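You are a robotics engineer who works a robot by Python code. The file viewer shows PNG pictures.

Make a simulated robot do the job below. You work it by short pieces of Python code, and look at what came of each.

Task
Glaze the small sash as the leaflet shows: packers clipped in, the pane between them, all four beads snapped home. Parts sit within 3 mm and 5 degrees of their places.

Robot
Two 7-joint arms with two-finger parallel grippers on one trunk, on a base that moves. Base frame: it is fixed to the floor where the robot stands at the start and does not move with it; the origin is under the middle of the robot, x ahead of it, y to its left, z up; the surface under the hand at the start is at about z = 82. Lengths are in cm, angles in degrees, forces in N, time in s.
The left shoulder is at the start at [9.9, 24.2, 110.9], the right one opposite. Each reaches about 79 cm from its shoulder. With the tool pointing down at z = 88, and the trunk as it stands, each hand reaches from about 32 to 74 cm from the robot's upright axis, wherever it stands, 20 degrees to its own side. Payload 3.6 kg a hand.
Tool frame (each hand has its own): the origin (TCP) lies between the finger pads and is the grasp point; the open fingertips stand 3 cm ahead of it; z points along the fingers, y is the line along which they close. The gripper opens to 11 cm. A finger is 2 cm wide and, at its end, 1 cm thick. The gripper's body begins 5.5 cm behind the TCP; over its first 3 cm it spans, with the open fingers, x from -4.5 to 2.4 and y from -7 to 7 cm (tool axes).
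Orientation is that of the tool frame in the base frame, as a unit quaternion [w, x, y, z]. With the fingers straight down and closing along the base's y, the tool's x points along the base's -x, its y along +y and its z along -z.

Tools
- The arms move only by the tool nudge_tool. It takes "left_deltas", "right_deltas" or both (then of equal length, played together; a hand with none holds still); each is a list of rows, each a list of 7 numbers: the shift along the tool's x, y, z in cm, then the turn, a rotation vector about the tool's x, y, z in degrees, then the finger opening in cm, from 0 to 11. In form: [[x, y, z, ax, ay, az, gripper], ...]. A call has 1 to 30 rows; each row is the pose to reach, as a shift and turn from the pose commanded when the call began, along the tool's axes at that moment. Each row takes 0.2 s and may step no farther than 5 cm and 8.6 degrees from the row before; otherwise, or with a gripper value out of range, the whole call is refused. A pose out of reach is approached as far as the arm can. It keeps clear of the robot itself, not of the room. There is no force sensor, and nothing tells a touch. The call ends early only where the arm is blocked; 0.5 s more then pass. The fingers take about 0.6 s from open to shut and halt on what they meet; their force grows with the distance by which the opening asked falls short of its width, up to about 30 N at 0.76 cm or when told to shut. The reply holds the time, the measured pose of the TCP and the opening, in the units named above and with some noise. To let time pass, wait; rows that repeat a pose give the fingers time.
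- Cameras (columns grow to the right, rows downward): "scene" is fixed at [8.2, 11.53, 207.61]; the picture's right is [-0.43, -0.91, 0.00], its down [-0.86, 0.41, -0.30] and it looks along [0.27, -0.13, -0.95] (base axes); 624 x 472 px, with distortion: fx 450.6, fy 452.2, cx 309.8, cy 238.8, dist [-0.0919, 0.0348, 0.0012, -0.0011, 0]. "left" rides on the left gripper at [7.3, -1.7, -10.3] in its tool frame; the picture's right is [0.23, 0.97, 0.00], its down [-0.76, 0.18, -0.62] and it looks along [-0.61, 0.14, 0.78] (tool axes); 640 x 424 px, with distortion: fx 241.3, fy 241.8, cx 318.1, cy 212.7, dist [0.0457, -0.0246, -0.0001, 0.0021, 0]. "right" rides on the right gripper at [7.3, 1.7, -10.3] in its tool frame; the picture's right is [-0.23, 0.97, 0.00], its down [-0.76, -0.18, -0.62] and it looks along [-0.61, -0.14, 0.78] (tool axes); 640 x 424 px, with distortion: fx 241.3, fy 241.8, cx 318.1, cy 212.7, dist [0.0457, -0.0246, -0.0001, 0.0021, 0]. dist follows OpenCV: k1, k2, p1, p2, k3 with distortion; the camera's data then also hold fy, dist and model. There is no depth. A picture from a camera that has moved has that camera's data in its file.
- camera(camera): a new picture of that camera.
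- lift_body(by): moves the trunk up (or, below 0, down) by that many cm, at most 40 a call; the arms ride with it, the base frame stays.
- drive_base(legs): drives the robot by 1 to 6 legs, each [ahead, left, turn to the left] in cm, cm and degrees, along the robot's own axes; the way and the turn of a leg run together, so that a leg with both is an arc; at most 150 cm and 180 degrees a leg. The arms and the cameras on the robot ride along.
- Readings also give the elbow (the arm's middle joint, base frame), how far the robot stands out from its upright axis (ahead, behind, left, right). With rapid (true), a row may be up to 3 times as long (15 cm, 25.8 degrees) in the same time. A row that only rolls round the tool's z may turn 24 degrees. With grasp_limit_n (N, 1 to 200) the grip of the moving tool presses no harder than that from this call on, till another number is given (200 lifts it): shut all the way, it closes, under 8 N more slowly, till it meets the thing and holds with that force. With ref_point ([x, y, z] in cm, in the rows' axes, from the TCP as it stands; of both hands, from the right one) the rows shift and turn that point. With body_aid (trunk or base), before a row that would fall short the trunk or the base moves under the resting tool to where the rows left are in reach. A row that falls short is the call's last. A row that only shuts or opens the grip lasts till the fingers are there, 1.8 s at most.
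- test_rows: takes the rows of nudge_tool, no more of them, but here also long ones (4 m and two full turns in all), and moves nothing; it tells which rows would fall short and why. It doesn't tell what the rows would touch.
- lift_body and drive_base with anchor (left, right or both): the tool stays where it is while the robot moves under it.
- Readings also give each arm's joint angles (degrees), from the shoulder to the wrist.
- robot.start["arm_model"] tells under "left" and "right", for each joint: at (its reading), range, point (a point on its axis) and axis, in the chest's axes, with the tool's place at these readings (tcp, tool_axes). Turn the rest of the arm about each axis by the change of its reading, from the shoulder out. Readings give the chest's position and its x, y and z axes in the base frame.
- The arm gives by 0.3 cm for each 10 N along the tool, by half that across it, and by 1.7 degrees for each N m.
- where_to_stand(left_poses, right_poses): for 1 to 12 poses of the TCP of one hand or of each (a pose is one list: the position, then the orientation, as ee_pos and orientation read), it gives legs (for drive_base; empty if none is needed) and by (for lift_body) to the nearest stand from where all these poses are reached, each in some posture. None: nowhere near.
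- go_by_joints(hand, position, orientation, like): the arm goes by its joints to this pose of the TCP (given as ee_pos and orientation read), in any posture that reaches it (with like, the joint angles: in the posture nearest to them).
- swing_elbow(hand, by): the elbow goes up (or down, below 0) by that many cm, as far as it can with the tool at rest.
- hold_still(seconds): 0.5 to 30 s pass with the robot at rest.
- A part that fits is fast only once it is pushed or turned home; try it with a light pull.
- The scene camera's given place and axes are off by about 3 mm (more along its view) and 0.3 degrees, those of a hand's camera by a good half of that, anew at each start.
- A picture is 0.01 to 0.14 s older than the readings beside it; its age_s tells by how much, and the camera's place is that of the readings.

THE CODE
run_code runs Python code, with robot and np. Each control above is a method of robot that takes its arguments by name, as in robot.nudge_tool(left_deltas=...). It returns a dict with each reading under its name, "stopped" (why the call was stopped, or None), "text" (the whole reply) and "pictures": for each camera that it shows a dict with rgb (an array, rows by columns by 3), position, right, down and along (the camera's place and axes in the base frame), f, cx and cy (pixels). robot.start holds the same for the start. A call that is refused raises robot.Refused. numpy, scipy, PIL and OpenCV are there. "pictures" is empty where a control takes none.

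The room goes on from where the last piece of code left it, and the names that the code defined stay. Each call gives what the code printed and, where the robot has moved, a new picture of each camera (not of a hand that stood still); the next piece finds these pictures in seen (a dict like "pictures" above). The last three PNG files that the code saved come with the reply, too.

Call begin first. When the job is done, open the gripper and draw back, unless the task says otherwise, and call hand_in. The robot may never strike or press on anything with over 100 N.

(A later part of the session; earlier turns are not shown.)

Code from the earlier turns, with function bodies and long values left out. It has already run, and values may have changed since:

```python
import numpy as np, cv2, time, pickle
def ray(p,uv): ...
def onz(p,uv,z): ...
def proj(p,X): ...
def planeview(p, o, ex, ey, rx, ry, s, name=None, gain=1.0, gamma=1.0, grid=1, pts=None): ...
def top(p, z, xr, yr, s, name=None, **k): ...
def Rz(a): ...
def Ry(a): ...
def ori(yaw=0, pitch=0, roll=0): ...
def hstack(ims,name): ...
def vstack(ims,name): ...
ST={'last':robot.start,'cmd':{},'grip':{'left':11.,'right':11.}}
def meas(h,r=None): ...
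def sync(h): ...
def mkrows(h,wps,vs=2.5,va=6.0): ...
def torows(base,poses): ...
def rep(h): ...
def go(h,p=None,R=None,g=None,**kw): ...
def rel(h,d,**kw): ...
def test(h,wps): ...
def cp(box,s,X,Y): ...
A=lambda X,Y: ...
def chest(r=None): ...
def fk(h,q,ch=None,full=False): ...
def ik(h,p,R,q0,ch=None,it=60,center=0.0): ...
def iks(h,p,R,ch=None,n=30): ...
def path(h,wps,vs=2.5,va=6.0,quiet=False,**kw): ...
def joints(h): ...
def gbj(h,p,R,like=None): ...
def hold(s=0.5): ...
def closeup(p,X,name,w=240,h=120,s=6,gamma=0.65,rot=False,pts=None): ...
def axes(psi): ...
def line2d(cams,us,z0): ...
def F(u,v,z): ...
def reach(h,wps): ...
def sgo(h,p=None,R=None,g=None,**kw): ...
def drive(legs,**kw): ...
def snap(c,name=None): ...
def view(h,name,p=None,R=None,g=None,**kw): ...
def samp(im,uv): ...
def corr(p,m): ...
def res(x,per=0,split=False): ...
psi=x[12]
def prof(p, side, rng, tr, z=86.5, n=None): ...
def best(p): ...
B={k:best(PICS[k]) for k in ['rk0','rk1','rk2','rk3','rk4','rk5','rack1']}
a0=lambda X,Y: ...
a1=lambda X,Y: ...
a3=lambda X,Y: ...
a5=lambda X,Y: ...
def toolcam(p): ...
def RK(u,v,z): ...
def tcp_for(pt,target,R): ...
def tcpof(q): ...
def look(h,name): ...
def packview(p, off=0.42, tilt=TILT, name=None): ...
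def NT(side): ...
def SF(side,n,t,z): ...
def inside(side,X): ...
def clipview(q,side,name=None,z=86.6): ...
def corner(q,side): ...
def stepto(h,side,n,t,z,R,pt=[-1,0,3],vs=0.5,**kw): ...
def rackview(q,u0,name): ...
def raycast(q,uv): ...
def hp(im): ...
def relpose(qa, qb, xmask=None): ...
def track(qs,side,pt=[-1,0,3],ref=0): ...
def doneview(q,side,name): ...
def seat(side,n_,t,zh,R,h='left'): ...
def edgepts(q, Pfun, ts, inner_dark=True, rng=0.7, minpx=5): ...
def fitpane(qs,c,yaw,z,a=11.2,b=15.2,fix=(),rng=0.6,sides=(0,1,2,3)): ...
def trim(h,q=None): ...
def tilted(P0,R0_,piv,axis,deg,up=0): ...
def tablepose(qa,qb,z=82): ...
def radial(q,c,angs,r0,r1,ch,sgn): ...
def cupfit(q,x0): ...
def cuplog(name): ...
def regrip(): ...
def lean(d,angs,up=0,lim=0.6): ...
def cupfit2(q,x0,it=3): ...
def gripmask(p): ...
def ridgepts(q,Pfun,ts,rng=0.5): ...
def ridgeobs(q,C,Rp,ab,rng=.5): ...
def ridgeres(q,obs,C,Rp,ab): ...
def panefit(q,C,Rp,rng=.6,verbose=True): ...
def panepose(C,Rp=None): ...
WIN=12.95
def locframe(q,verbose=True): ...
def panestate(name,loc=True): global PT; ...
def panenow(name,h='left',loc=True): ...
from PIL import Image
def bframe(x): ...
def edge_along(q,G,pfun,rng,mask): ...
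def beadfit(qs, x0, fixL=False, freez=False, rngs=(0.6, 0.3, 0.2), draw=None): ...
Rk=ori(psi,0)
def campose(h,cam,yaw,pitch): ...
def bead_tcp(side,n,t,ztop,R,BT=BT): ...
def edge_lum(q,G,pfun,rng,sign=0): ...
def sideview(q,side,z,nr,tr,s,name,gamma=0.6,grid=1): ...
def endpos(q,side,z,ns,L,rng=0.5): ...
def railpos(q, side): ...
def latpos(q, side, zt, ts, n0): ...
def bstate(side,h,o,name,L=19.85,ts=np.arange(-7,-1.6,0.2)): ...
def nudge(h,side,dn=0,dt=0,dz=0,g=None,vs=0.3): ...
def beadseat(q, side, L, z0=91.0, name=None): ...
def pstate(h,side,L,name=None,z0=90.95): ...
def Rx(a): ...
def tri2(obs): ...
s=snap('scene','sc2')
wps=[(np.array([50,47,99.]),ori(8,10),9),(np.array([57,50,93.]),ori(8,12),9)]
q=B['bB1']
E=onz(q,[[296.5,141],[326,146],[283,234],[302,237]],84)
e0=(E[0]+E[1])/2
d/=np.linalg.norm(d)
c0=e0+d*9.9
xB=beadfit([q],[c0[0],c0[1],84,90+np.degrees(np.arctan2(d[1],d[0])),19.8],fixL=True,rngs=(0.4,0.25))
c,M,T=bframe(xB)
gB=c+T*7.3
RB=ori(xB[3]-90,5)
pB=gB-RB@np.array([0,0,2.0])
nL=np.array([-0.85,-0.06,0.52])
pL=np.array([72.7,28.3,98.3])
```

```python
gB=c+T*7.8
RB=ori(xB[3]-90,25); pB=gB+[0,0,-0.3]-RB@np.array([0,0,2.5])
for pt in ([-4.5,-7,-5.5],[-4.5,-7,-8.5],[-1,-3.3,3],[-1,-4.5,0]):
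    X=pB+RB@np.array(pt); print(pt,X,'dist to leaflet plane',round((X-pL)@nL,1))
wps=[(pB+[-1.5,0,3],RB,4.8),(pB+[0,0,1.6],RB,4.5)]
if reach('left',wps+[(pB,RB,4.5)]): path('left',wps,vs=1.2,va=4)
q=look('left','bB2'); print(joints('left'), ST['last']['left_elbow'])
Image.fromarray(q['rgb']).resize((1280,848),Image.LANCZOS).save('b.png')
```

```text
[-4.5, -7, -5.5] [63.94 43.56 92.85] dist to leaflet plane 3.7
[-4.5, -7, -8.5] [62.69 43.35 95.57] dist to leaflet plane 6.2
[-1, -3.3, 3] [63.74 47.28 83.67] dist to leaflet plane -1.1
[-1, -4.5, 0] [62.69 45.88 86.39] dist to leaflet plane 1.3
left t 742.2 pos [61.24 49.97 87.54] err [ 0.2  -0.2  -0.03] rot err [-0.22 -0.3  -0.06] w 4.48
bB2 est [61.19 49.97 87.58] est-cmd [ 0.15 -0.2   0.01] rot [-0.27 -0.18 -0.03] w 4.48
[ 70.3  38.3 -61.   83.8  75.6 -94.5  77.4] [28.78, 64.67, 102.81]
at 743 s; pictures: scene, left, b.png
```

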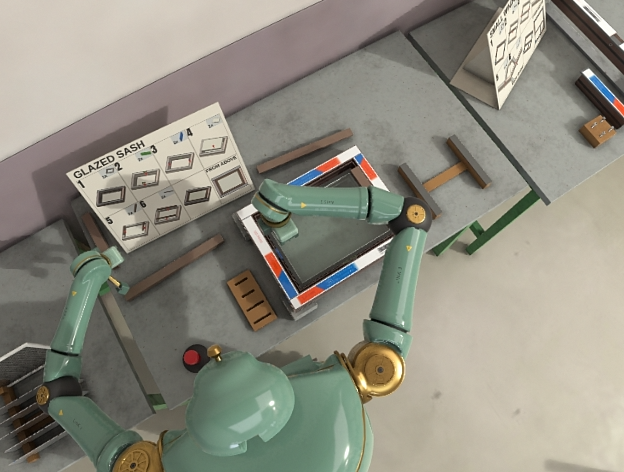

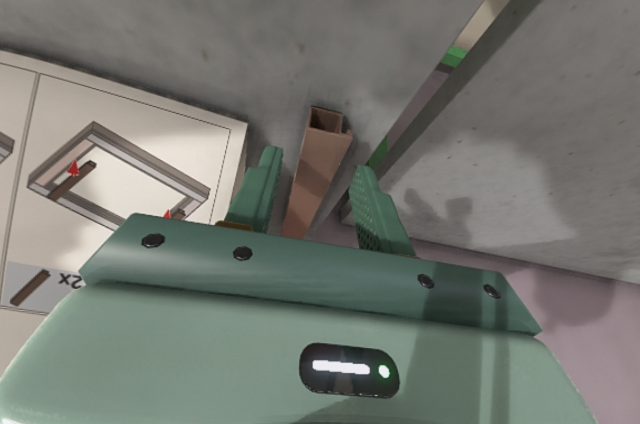

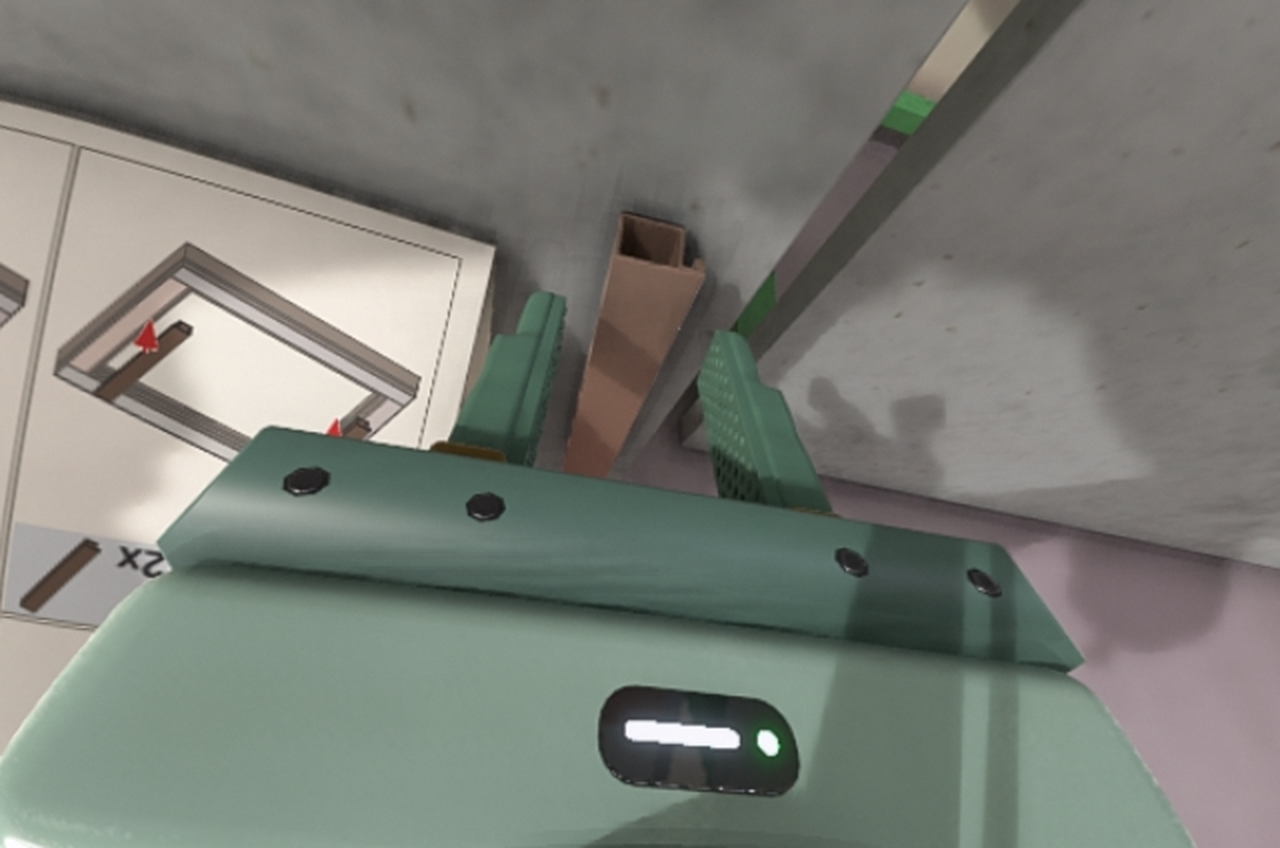

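```python
go('left',pB+[0,0.05,0.1],RB,4.2,vs=0.6)
go('left',None,None,0); q=look('left','bB3')
go('left',pB+[0,0,1.6],RB,0,vs=0.5); q2=look('left','bB4')
Image.fromarray(np.hstack([q['rgb'][60:260,220:440],q2['rgb'][60:260,220:440]])).resize((1320,600),Image.LANCZOS).save('b.png')
```

```text
left t 743.6 pos [61.25 50.05 86.05] err [ 0.21 -0.17 -0.02] rot err [-0.04 -0.04  0.09] w 4.2
left t 744.2 pos [61.2  50.09 86.05] err [ 0.16 -0.13 -0.02] rot err [-0.04 -0.04  0.09] w 2.55
bB3 est [61.15 50.05 86.09] est-cmd [ 0.11 -0.17  0.02] rot [-0.15 -0.01  0.06] w 2.55
left t 745.8 pos [61.12 49.95 87.6 ] err [ 0.08 -0.22  0.03] rot err [-0.13 -0.04 -0.04] w 2.55
bB4 est [61.08 49.95 87.62] est-cmd [ 0.04 -0.21  0.05] rot [-0.2   0.03 -0.06] w 2.55
at 746 s; pictures: scene, left, b.png
```

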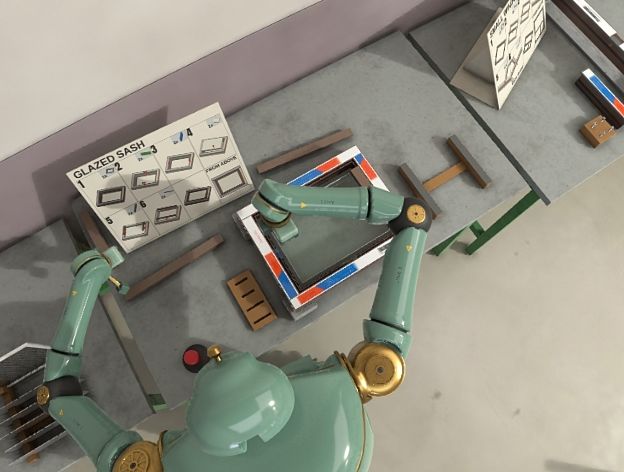

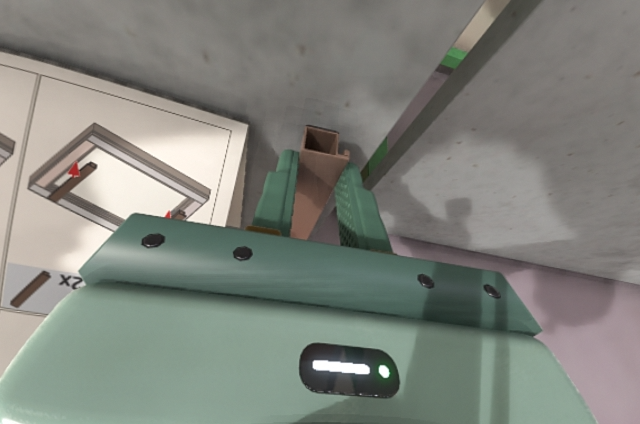

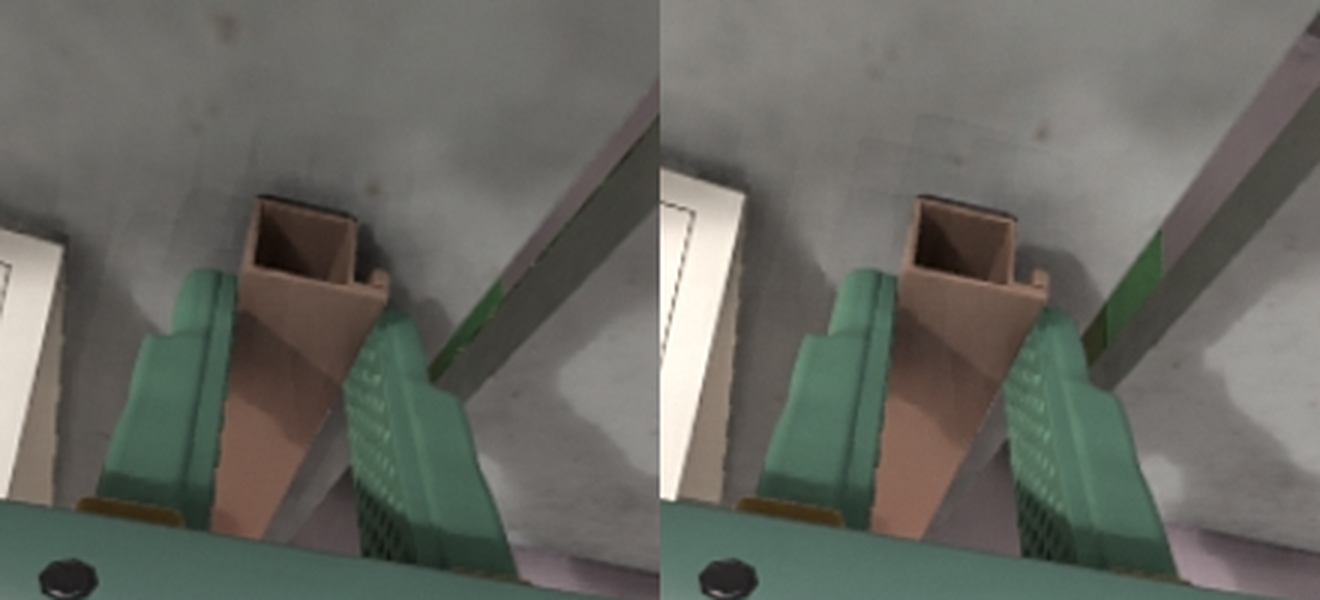

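```python
RB2=ori(-90,25)
pS=np.array([41.0,48.0,pB[2]+0.1])
wps=[(pB+[-3,-0.3,5.5],RB,0),(np.array([43,48.5,92.]),RB,0),(np.array([41,48,92.]),RB2,0),(pS+[0,0,1.5],RB2,0)]
if reach('left',wps+[(pS,RB2,0)]):
    path('left',wps[:2],vs=1.5,va=4); print(ST['last']['left_elbow'])
    path('left',wps[2:],vs=1.0,va=5); print(ST['last']['left_elbow'],joints('left'))
    q=look('left','bB5')
```

```text
left t 750.5 pos [42.88 48.56 91.88] err [-0.12  0.06 -0.12] rot err [-0.13 -0.04 -0.04] w 2.55
[21.51, 72.61, 105.81]
left t 755.9 pos [41.03 47.81 87.71] err [ 0.03 -0.19  0.14] rot err [0.17 0.05 0.24] w 2.55
[18.17, 73.87, 104.98] [ 55.8  63.3 -54.5 113.6 115.4 -89.3 -21.4]
bB5 est [41.01 47.83 87.74] est-cmd [ 0.01 -0.17  0.18] rot [0.07 0.13 0.13] w 2.55
at 756 s; pictures: scene, left
```

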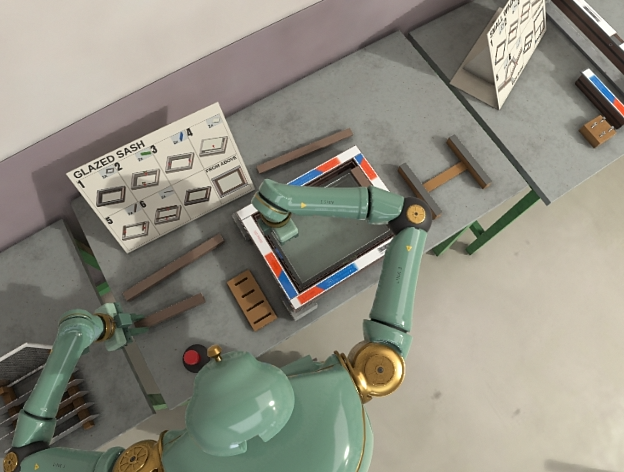

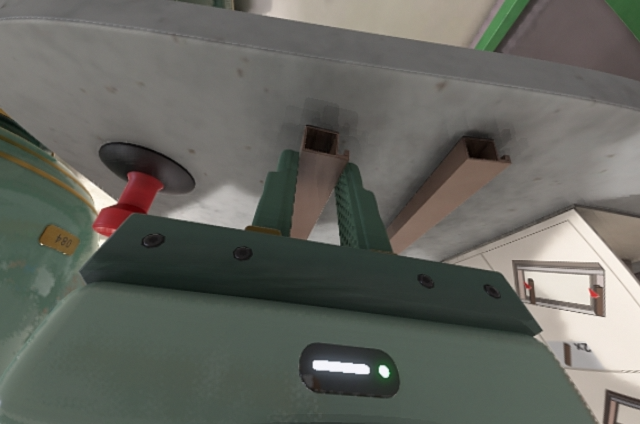

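```python
go('left',pS+[0,0,-0.12],RB2,0,vs=0.4); hold()
go('left',None,None,4.5,quiet=True); hold()
go('left',pS+[0,0,5],RB2,4.5,vs=1.0,quiet=True)
wps=[(np.array([43,42,93.]),ori(-50,0),10.5),(np.array([45,39.5,91.]),ori(-10,-8),10.5)]
if reach('left',wps): path('left',wps,vs=1.5)
qa=look('left','bB6'); print(ST['last']['left_elbow'])
xB=beadfit([qa],[41,39.3,84,0,19.8])
Image.fromarray(qa['rgb']).resize((1280,848),Image.LANCZOS).save('b.png')
```

```text
left t 757.8 pos [41.09 47.84 86.15] err [ 0.09 -0.16  0.2 ] rot err [-0.08  0.11  0.14] w 2.55
left t 764.5 pos [45.08 39.44 91.11] err [ 0.08 -0.06  0.11] rot err [ 0.1   0.05 -0.12] w 10.53
bB6 est [45.03 39.43 91.08] est-cmd [ 0.03 -0.07  0.08] rot [-0.04  0.06 -0.32] w 10.53
[32.2, 63.97, 110.97]
bead [41.12 39.06 84.   -0.21 19.79] [('m', -1.3, 38, 0.02), ('m', 1.3, 38, -0.02), ('t', -1.0, 12, 0.0), ('t', 1.0, 12, -0.0)]
at 765 s; pictures: scene, left, b.png
```

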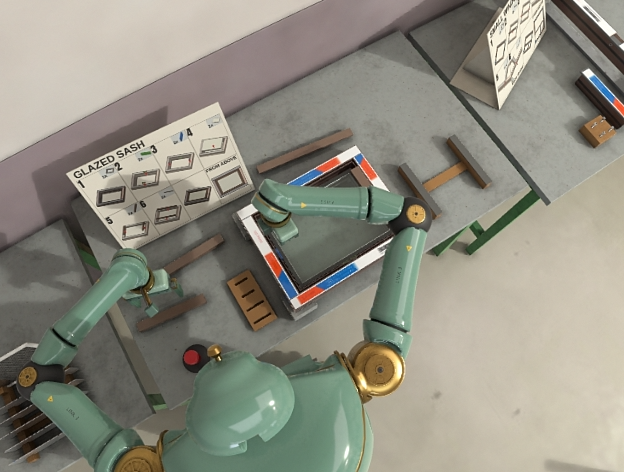

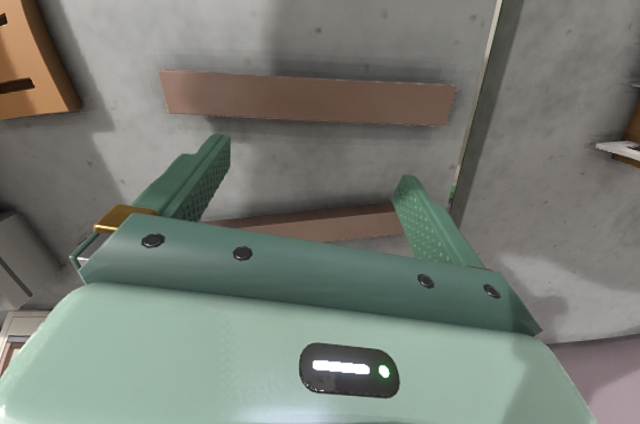

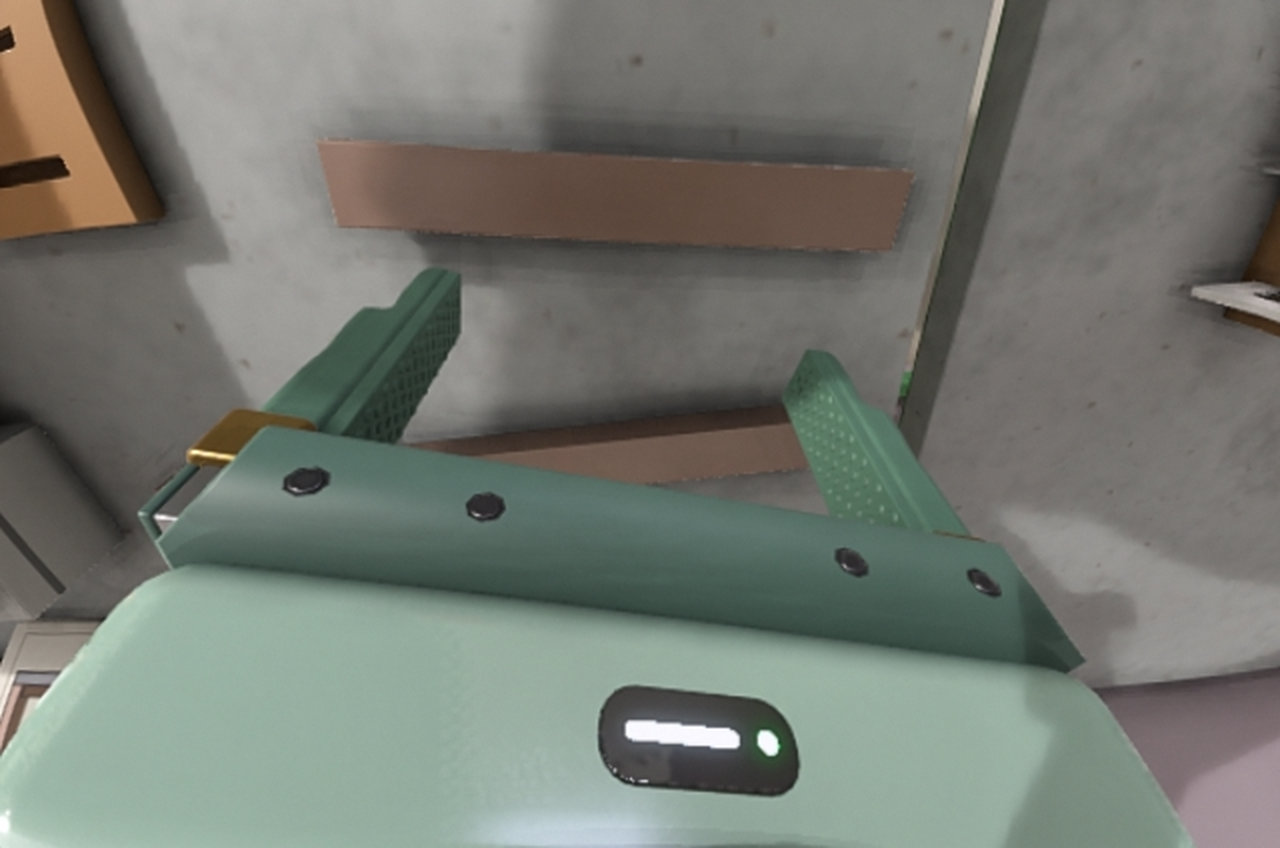

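```python
def pickbead(h,x,yaw,name,depth=0.6):
    R=ori(yaw,0); p=np.array([x[0],x[1],84.0-depth+3.0])
    wps=[(p+[0,0,4],R,5.5),(p+[0,0,1.5],R,5.0)]
    if not reach(h,wps+[(p,R,4.2)]): raise RuntimeError('reach')
    path(h,wps,vs=1.5,quiet=True); q=look(h,name+'a'); P,_=tcpof(q); e=P-(p+[0,0,1.5])
    xx=beadfit([q],x,fixL=True,rngs=(0.4,0.2))
    c,M,T=bframe(x); dm=(xx[:3]-c)@M
    if abs(dm)>0.6: raise RuntimeError('bead not where expected')
    go(h,p-e*0.6+M*dm*0.5,R,4.2,vs=0.6,quiet=True); q=look(h,name+'b')
    go(h,None,None,0,quiet=True); q=look(h,name+'c'); P,Rr=tcpof(q); bt=Rr.T@(c-P); print('bead centre in tool',bt,'w',meas_w(h))
    go(h,ST['cmd'][h][0]+[0,0,2],R,0,vs=0.5,quiet=True); q2=look(h,name+'d')
    Image.fromarray(np.hstack([q['rgb'][:260,210:430],q2['rgb'][:260,210:430]])).resize((1320,780),Image.LANCZOS).save('b.png')
    return np.array([bt[0],0,bt[2]])
def meas_w(h): return ST['last'][h+'_width']
BT=pickbead('left',xB,xB[3]-90,'pB')
```

```text
pBa est [41.24 39.   87.94] est-cmd [ 0.12 -0.06  0.04] rot [ 0.16  0.04 -0.12] w 5.07
bead [41.21 39.06 84.   -0.13 19.79] [('m', -1.3, 13, 0.01), ('m', 1.3, 12, -0.03)]
pBb est [40.86 39.07 86.51] est-cmd [-0.23 -0.04  0.13] rot [-0.02 -0.08 -0.1 ] w 4.16
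pBc est [41.18 39.11 86.52] est-cmd [0.1  0.01 0.14] rot [ 0.05  0.   -0.08] w 2.57
bead centre in tool [-0.05 -0.07  2.52] w 2.57
pBd est [41.11 39.   88.55] est-cmd [ 0.03 -0.1   0.17] rot [ 0.   -0.01 -0.07] w 2.57
at 774 s; pictures: scene, left, b.png
```

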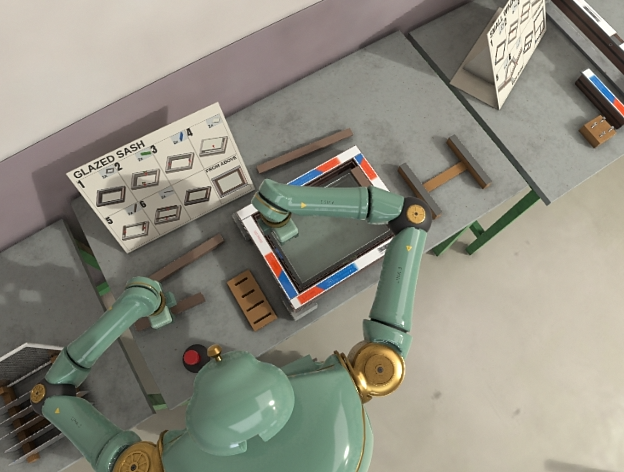

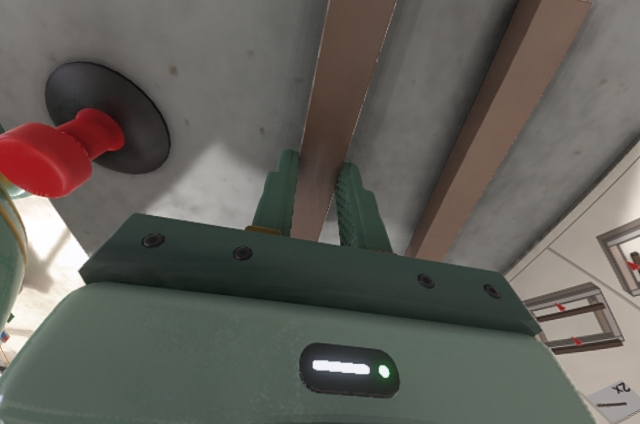

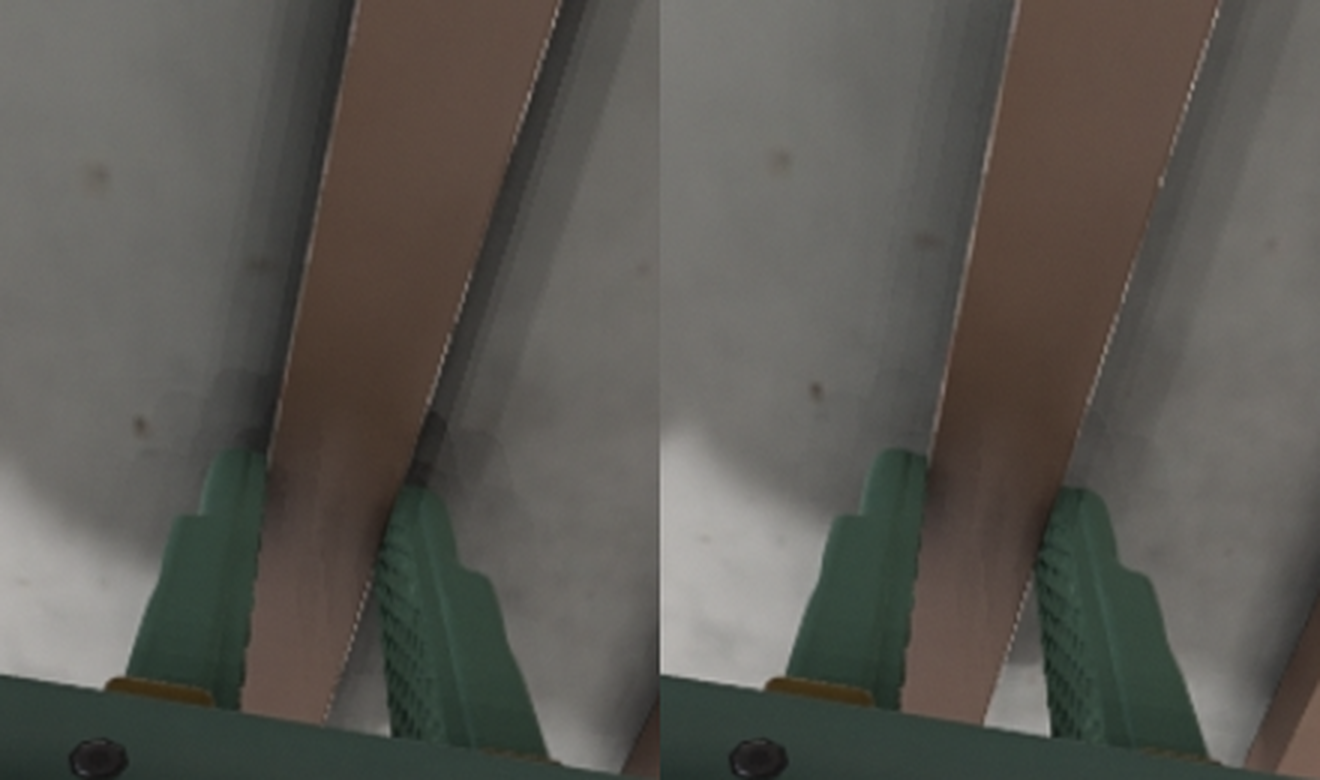

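```python
wps=[(np.array([43,39,98.]),ori(-90,0),0),(np.array([45,42,99.]),Rk,0)]
if reach('left',wps): path('left',wps,vs=1.5,va=6)
drive([[0,-29,0]])
pv,Rv=campose('right',SF(1,15.3-26,0,109),psi+90+10,33); print(pv)
sgo('right',pv,Rv,0,quiet=True)
print(NT(1))
wps=[(bead_tcp(1,15.5,0,96.5,Rk,BT),Rk,0),(bead_tcp(1,14.9,0,94.0,Rk,BT),Rk,0)]
if reach('left',wps+[(bead_tcp(1,15.3,0,91.3,Rk,BT),Rk,0)]): path('left',wps,vs=1.5)
ql=look('left','l1a'); qr=look('right','r1a'); print(joints('left'))
Image.fromarray(np.vstack([ql['rgb'][:260],qr['rgb'][:260]])).resize((1280,1040),Image.LANCZOS).save('b.png')
```

```text
left t 779.4 pos [45.04 41.87 99.09] err [ 0.04 -0.13  0.09] rot err [-0.11 -0.12 -0.06] w 2.57
stopped None base [-3.24, -5.16, -0.2]
[ 43.93  -9.18 104.38]
(array([-0.11,  0.99,  0.  ]), array([-0.99, -0.11,  0.  ]))
left t 786.0 pos [42.65  4.77 96.5 ] err [ 0.02  0.19 -0.02] rot err [-0.11 -0.01  0.05] w 2.57
l1a est [42.65  4.8  96.52] est-cmd [0.02 0.22 0.  ] rot [-0.12 -0.05  0.04] w 2.57
r1a est [ 43.87  -9.13 104.39] est-cmd [-0.06  0.05  0.01] rot [-0.3   0.17 -0.04] w 0.01
[ 105.3   30.8  -93.9  109.2  126.7 -105.6  118.2]
at 787 s; pictures: scene, right, left, b.png
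```

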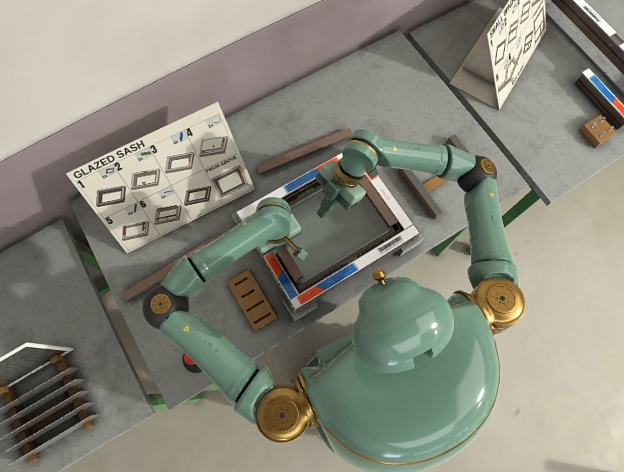

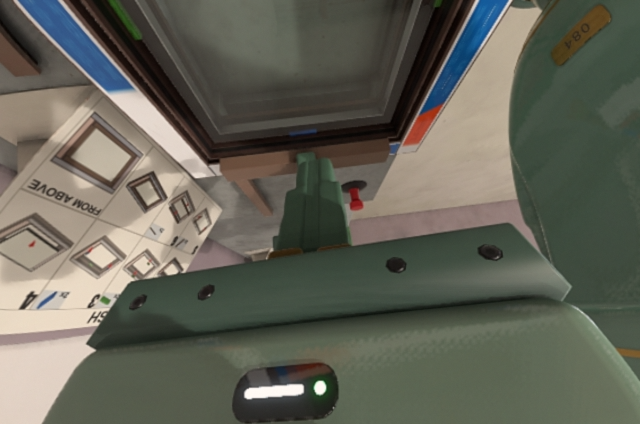

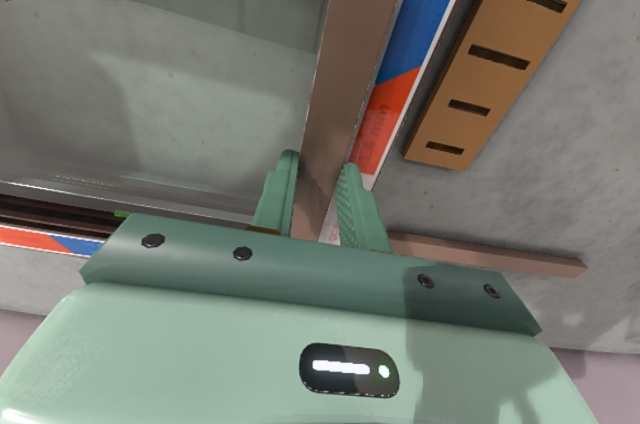

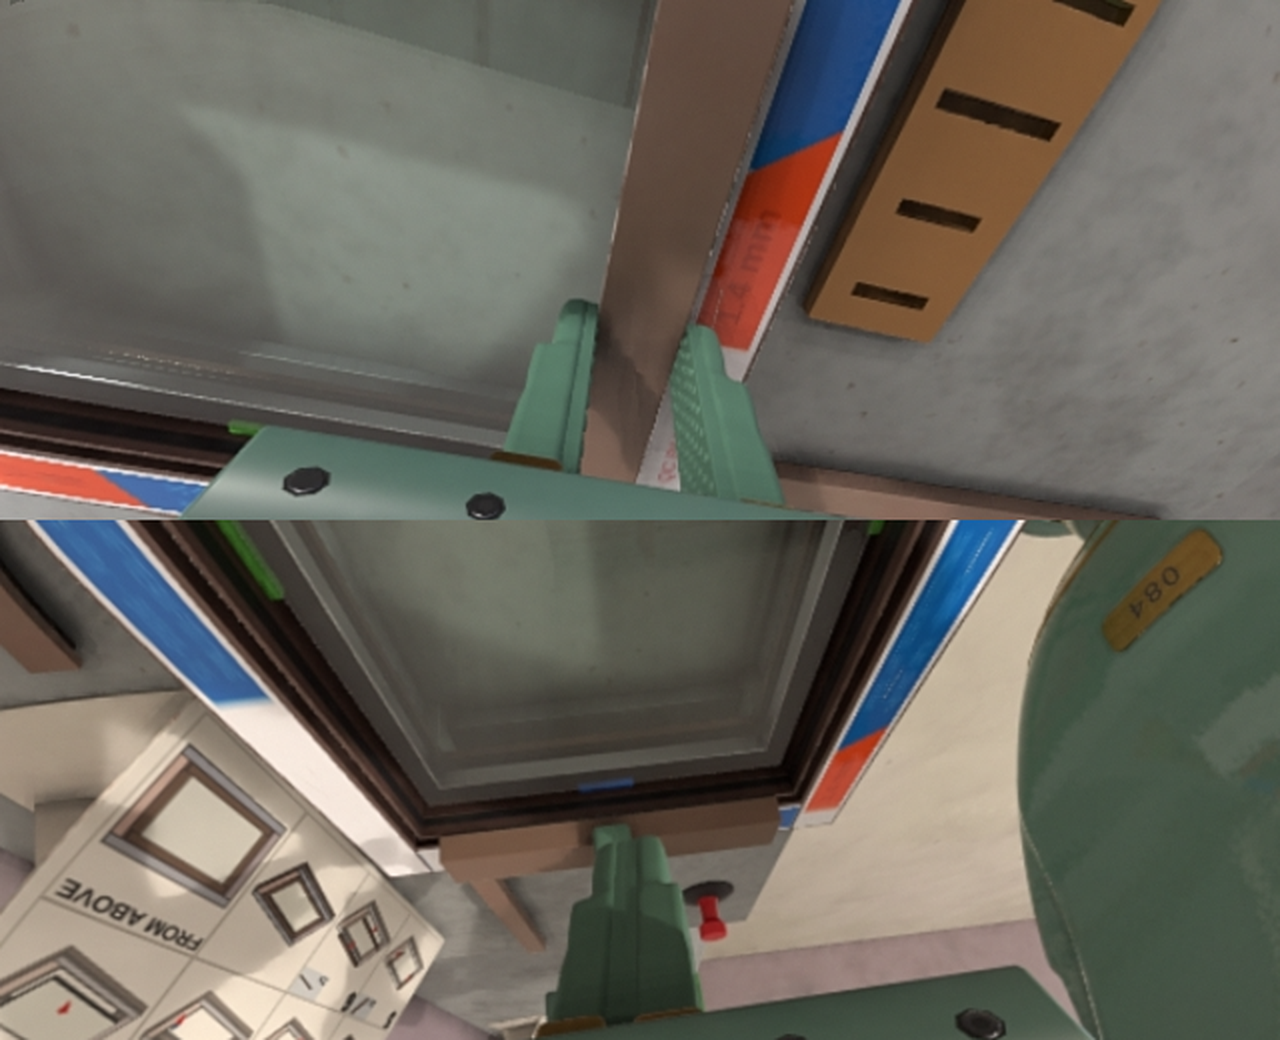

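```python
go('left',bead_tcp(1,14.8,0,92.3,Rk,BT),Rk,0,vs=0.6,quiet=True)
ts1=np.arange(1.8,7,0.2)
n,t,z,nn=bstate(1,'left','right','s0',ts=ts1)
a=sideview(B['s0o'],1,z,(12,19),(-15,15),45,'a.png')
b=sideview(B['s0h'],1,z,(12,20),(-3,9),110,'b.png')
```

```text
s0h est [42.51  4.36 94.79] est-cmd [-0.13 -0.12 -0.03] rot [-0.15 -0.07 -0.03] w 2.57
   bead by arm [14.69  0.14 92.27]
   white 17.02 (0.12 deg)  bead inner edge 13.30 -> centre n 14.61  yaw -0.53
   ends [-9.85 10.2 ] rails [-12.85  13.09] centre off [0.05 0.05] L [20.01]
at 789 s; pictures: scene, left, a.png, b.png
```

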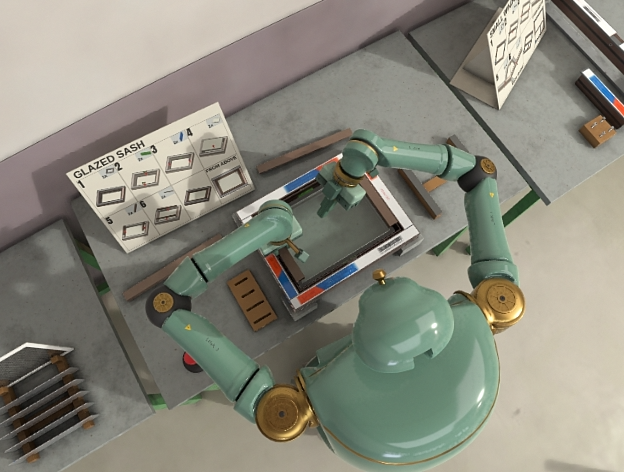

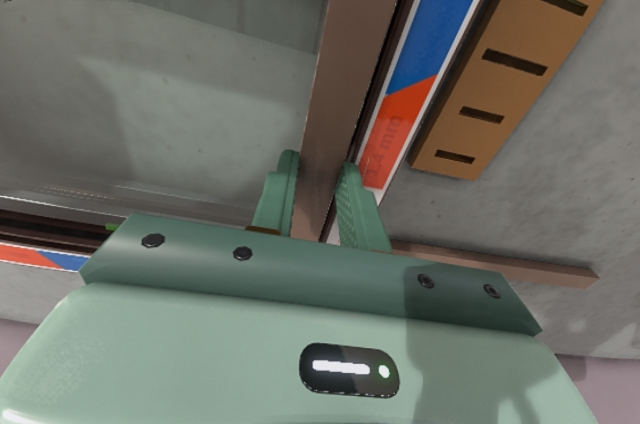

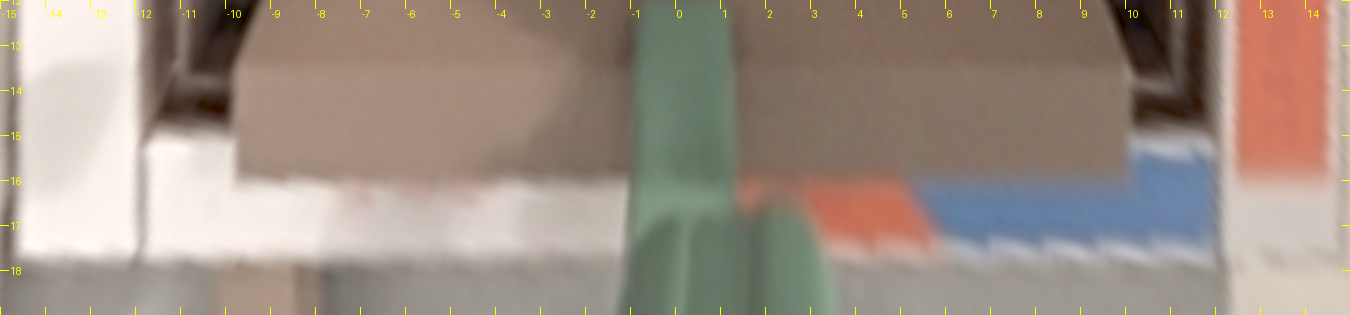

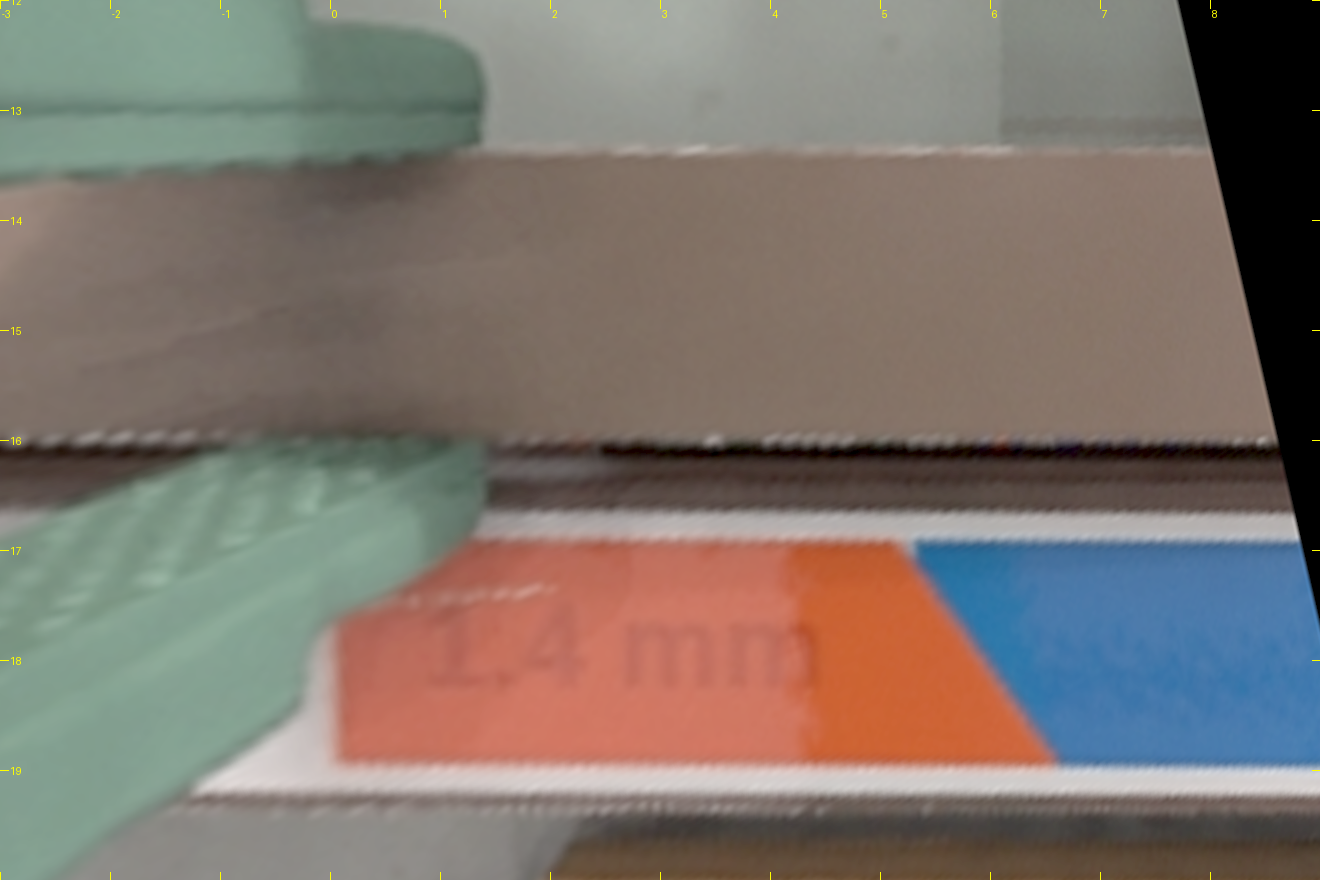

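```python
def turn(h,a):
    p,R=ST['cmd'][h]; ST_R=Rz(a)@R; go(h,p,ST_R,None,quiet=True)
def bstate(side,h,o,name,L=19.85,ts=np.arange(-7,-1.6,0.2),nr=(-.9,1.)):
    ql=look(h,name+'h'); P,R=tcpof(ql); c=P+R@BT; n,t,z=inside(side,c); print('   bead by arm',np.round([n,t,z],2))
    nn=latpos(ql,side,z,ts,n); off=None
    if o:
        es=[]
        for k in range(2):
            qr=best(snap(o)); e=endpos(qr,side,z,np.linspace(n+nr[0],n+nr[1],12),L); r=railpos(qr,side); es.append(e.mean()-r.mean())
        B[name+'o']=qr; off=np.mean(es)
        print('   ends',e,'rails',r,'centre off',np.round(es,3),'L',np.diff(e)*(2*(WIN+4*(1-side%2)))/np.diff(r))
    return n,off,z,nn
turn('left',-0.3)
nudge('left',1,dn=0.42,dt=-0.04,dz=-0.6); n,off,z,nn=bstate(1,'left','right','s1',ts=ts1,nr=(-1.2,0))
nudge('left',1,dn=np.clip(15.25-nn,0,0.2),dt=-off*0.7); n,off,z,nn=bstate(1,'left','right','s2',ts=ts1,nr=(-1.2,0))
a=sideview(B['s2o'],1,z,(12,19),(-15,15),45,'a.png')
b=sideview(B['s2h'],1,z,(12,20),(-3,9),110,'b.png')
```

```text
s1h est [42.65  4.83 94.11] est-cmd [ 0.01 -0.08 -0.11] rot [-0.1  -0.03  0.3 ] w 2.57
   bead by arm [15.14 -0.05 91.59]
   white 17.02 (0.14 deg)  bead inner edge 13.76 -> centre n 15.07  yaw -0.54
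   ends [-9.95 10.03] rails [-12.85  13.1 ] centre off [-0.09 -0.08] L [19.94]
s2h est [42.55  5.1  94.22] est-cmd [-0.01  0.02 -0.  ] rot [-0.12 -0.04  0.31] w 2.57
   bead by arm [15.42  0.02 91.7 ]
   white 17.12 (0.16 deg)  bead inner edge 13.93 -> centre n 15.24  yaw -0.99
   ends [-9.86 10.05] rails [-12.85  13.1 ] centre off [-0.03 -0.03] L [19.87]
at 792 s; pictures: scene, left, a.png, b.png
```

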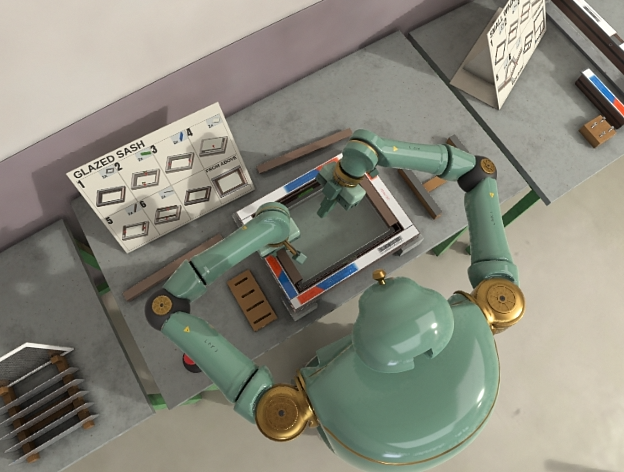

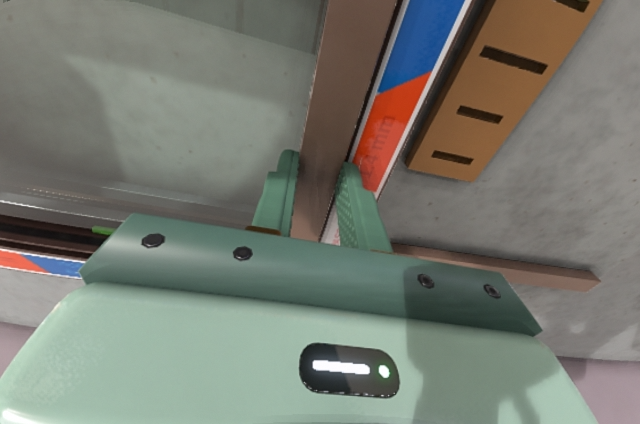

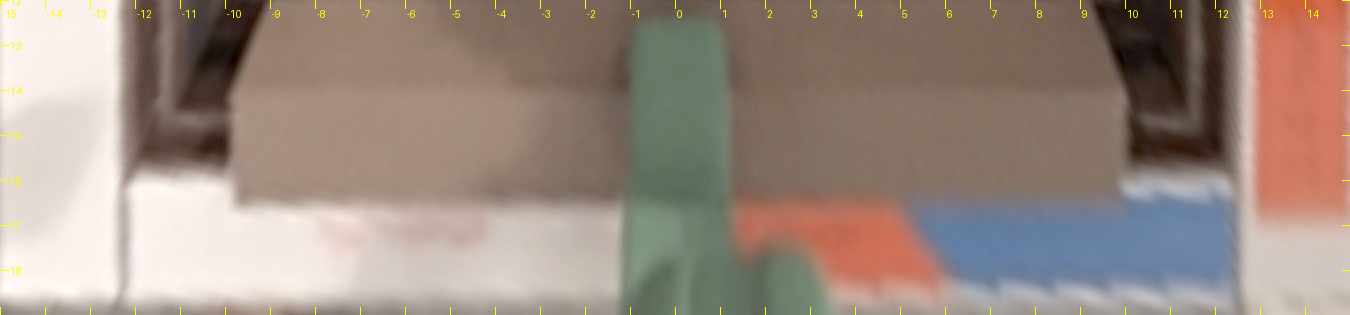

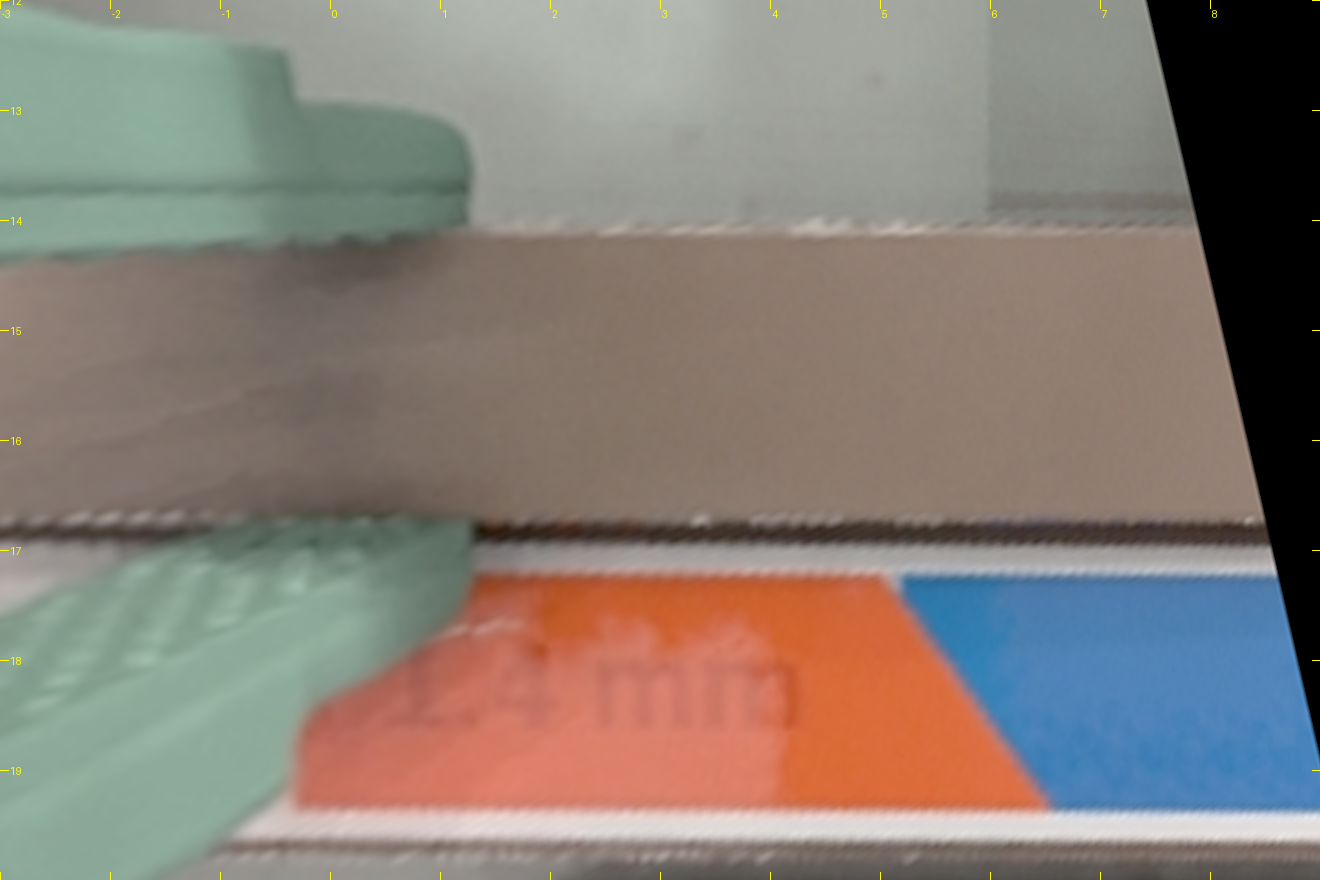

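```python
nudge('left',1,dn=0.04,dt=0.02,dz=-0.2); n,off,z,nn=bstate(1,'left','right','s3',ts=ts1,nr=(-1.2,0))
for k in range(3):
    if abs(off)<0.045 and nn>15.22: break
    nudge('left',1,dn=np.clip(15.29-nn,0,0.1),dt=-off*0.8); n,off,z,nn=bstate(1,'left','right','s3',ts=ts1,nr=(-1.2,0))
b=sideview(B['s3h'],1,z,(13,19),(-3,9),110,'b.png')
```

```text
s3h est [42.52  5.06 94.13] est-cmd [-0.01 -0.06  0.12] rot [-0.09 -0.1   0.26] w 2.57
   bead by arm [15.38  0.05 91.62]
   white 17.06 (0.10 deg)  bead inner edge 13.94 -> centre n 15.25  yaw -1.31
   ends [-9.76 10.09] rails [-12.85  13.09] centre off [0.05 0.05] L [19.82]
s3h est [42.52  5.06 94.13] est-cmd [-0.05 -0.11  0.11] rot [-0.09 -0.1   0.26] w 2.57
   bead by arm [15.38  0.06 91.62]
   white 17.06 (0.09 deg)  bead inner edge 13.94 -> centre n 15.25  yaw -1.49
   ends [-9.76 10.1 ] rails [-12.85  13.09] centre off [0.04 0.05] L [19.83]
s3h est [42.53  5.06 94.13] est-cmd [-0.07 -0.15  0.11] rot [-0.12  0.01  0.26] w 2.57
   bead by arm [15.38  0.05 91.61]
   white 17.05 (0.06 deg)  bead inner edge 13.96 -> centre n 15.26  yaw -0.73
   ends [-9.74 10.08] rails [-12.84  13.09] centre off [0.05 0.05] L [19.79]
s3h est [42.51  5.04 94.11] est-cmd [-0.12 -0.2   0.09] rot [-0.11  0.03  0.29] w 2.57
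   bead by arm [15.37  0.07 91.59]
   white 17.03 (-0.00 deg)  bead inner edge 13.97 -> centre n 15.27  yaw -1.09
   ends [-9.78 10.11] rails [-12.84  13.09] centre off [0.04 0.04] L [19.86]
at 795 s; pictures: scene, b.png
```

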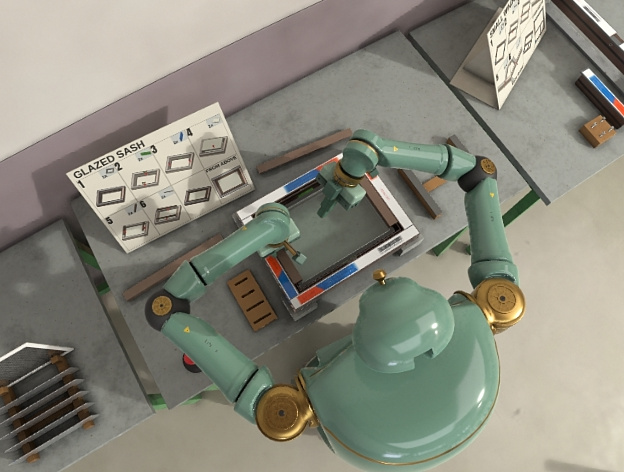

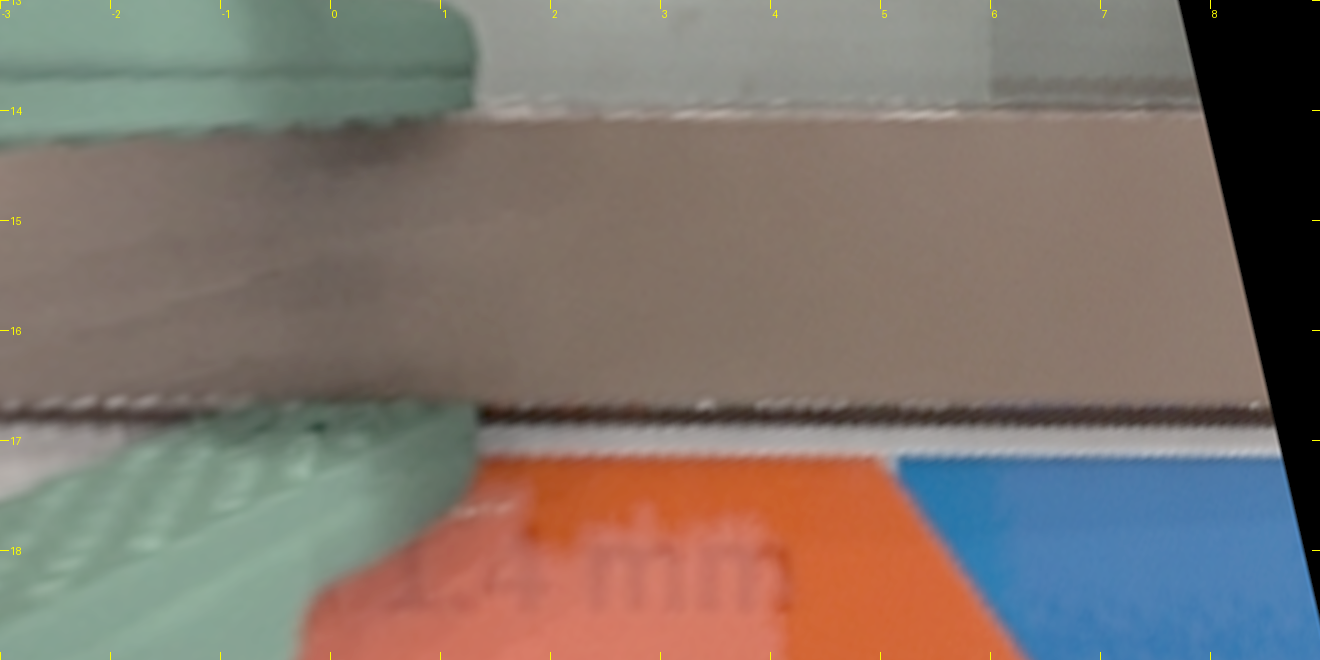

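```python
nudge('left',1,dn=-0.14,dt=0.03); n,off,z,nn=bstate(1,'left','right','s4',ts=ts1,nr=(-1.2,0))
if nn>15.2 and abs(off)<0.08:
    go('left',None,None,2.95); hold(); bstate(1,'left','right','s5',ts=ts1,nr=(-1.2,0))
    b=sideview(B['s5h'],1,91.0,(13,19),(-3,9),110,'b.png')
    c=sideview(B['s5o'],1,91.0,(10,19),(-15,15),45,'c.png')
```

```text
s4h est [42.51  5.03 94.11] est-cmd [-0.11 -0.06  0.09] rot [-0.    0.03  0.3 ] w 2.57
   bead by arm [15.36  0.07 91.59]
   white 17.04 (0.05 deg)  bead inner edge 13.97 -> centre n 15.27  yaw -1.16
   ends [-9.78 10.09] rails [-12.84  13.09] centre off [0.04 0.03] L [19.85]
left t 796.9 pos [42.56  5.14 94.03] err [-0.06  0.04  0.01] rot err [ 0.12 -0.11  0.24] w 2.93
s5h est [42.58  5.13 94.05] est-cmd [-0.04  0.03  0.03] rot [ 0.03 -0.04  0.3 ] w 2.96
   bead by arm [15.45 -0.01 91.53]
   white 17.09 (0.02 deg)  bead inner edge 13.91 -> centre n 15.22  yaw -0.69
   ends [-9.5   9.77] rails [-12.85  13.09] centre off [0.03 0.02] L [19.24]
at 798 s; pictures: scene, left, b.png, c.png
```

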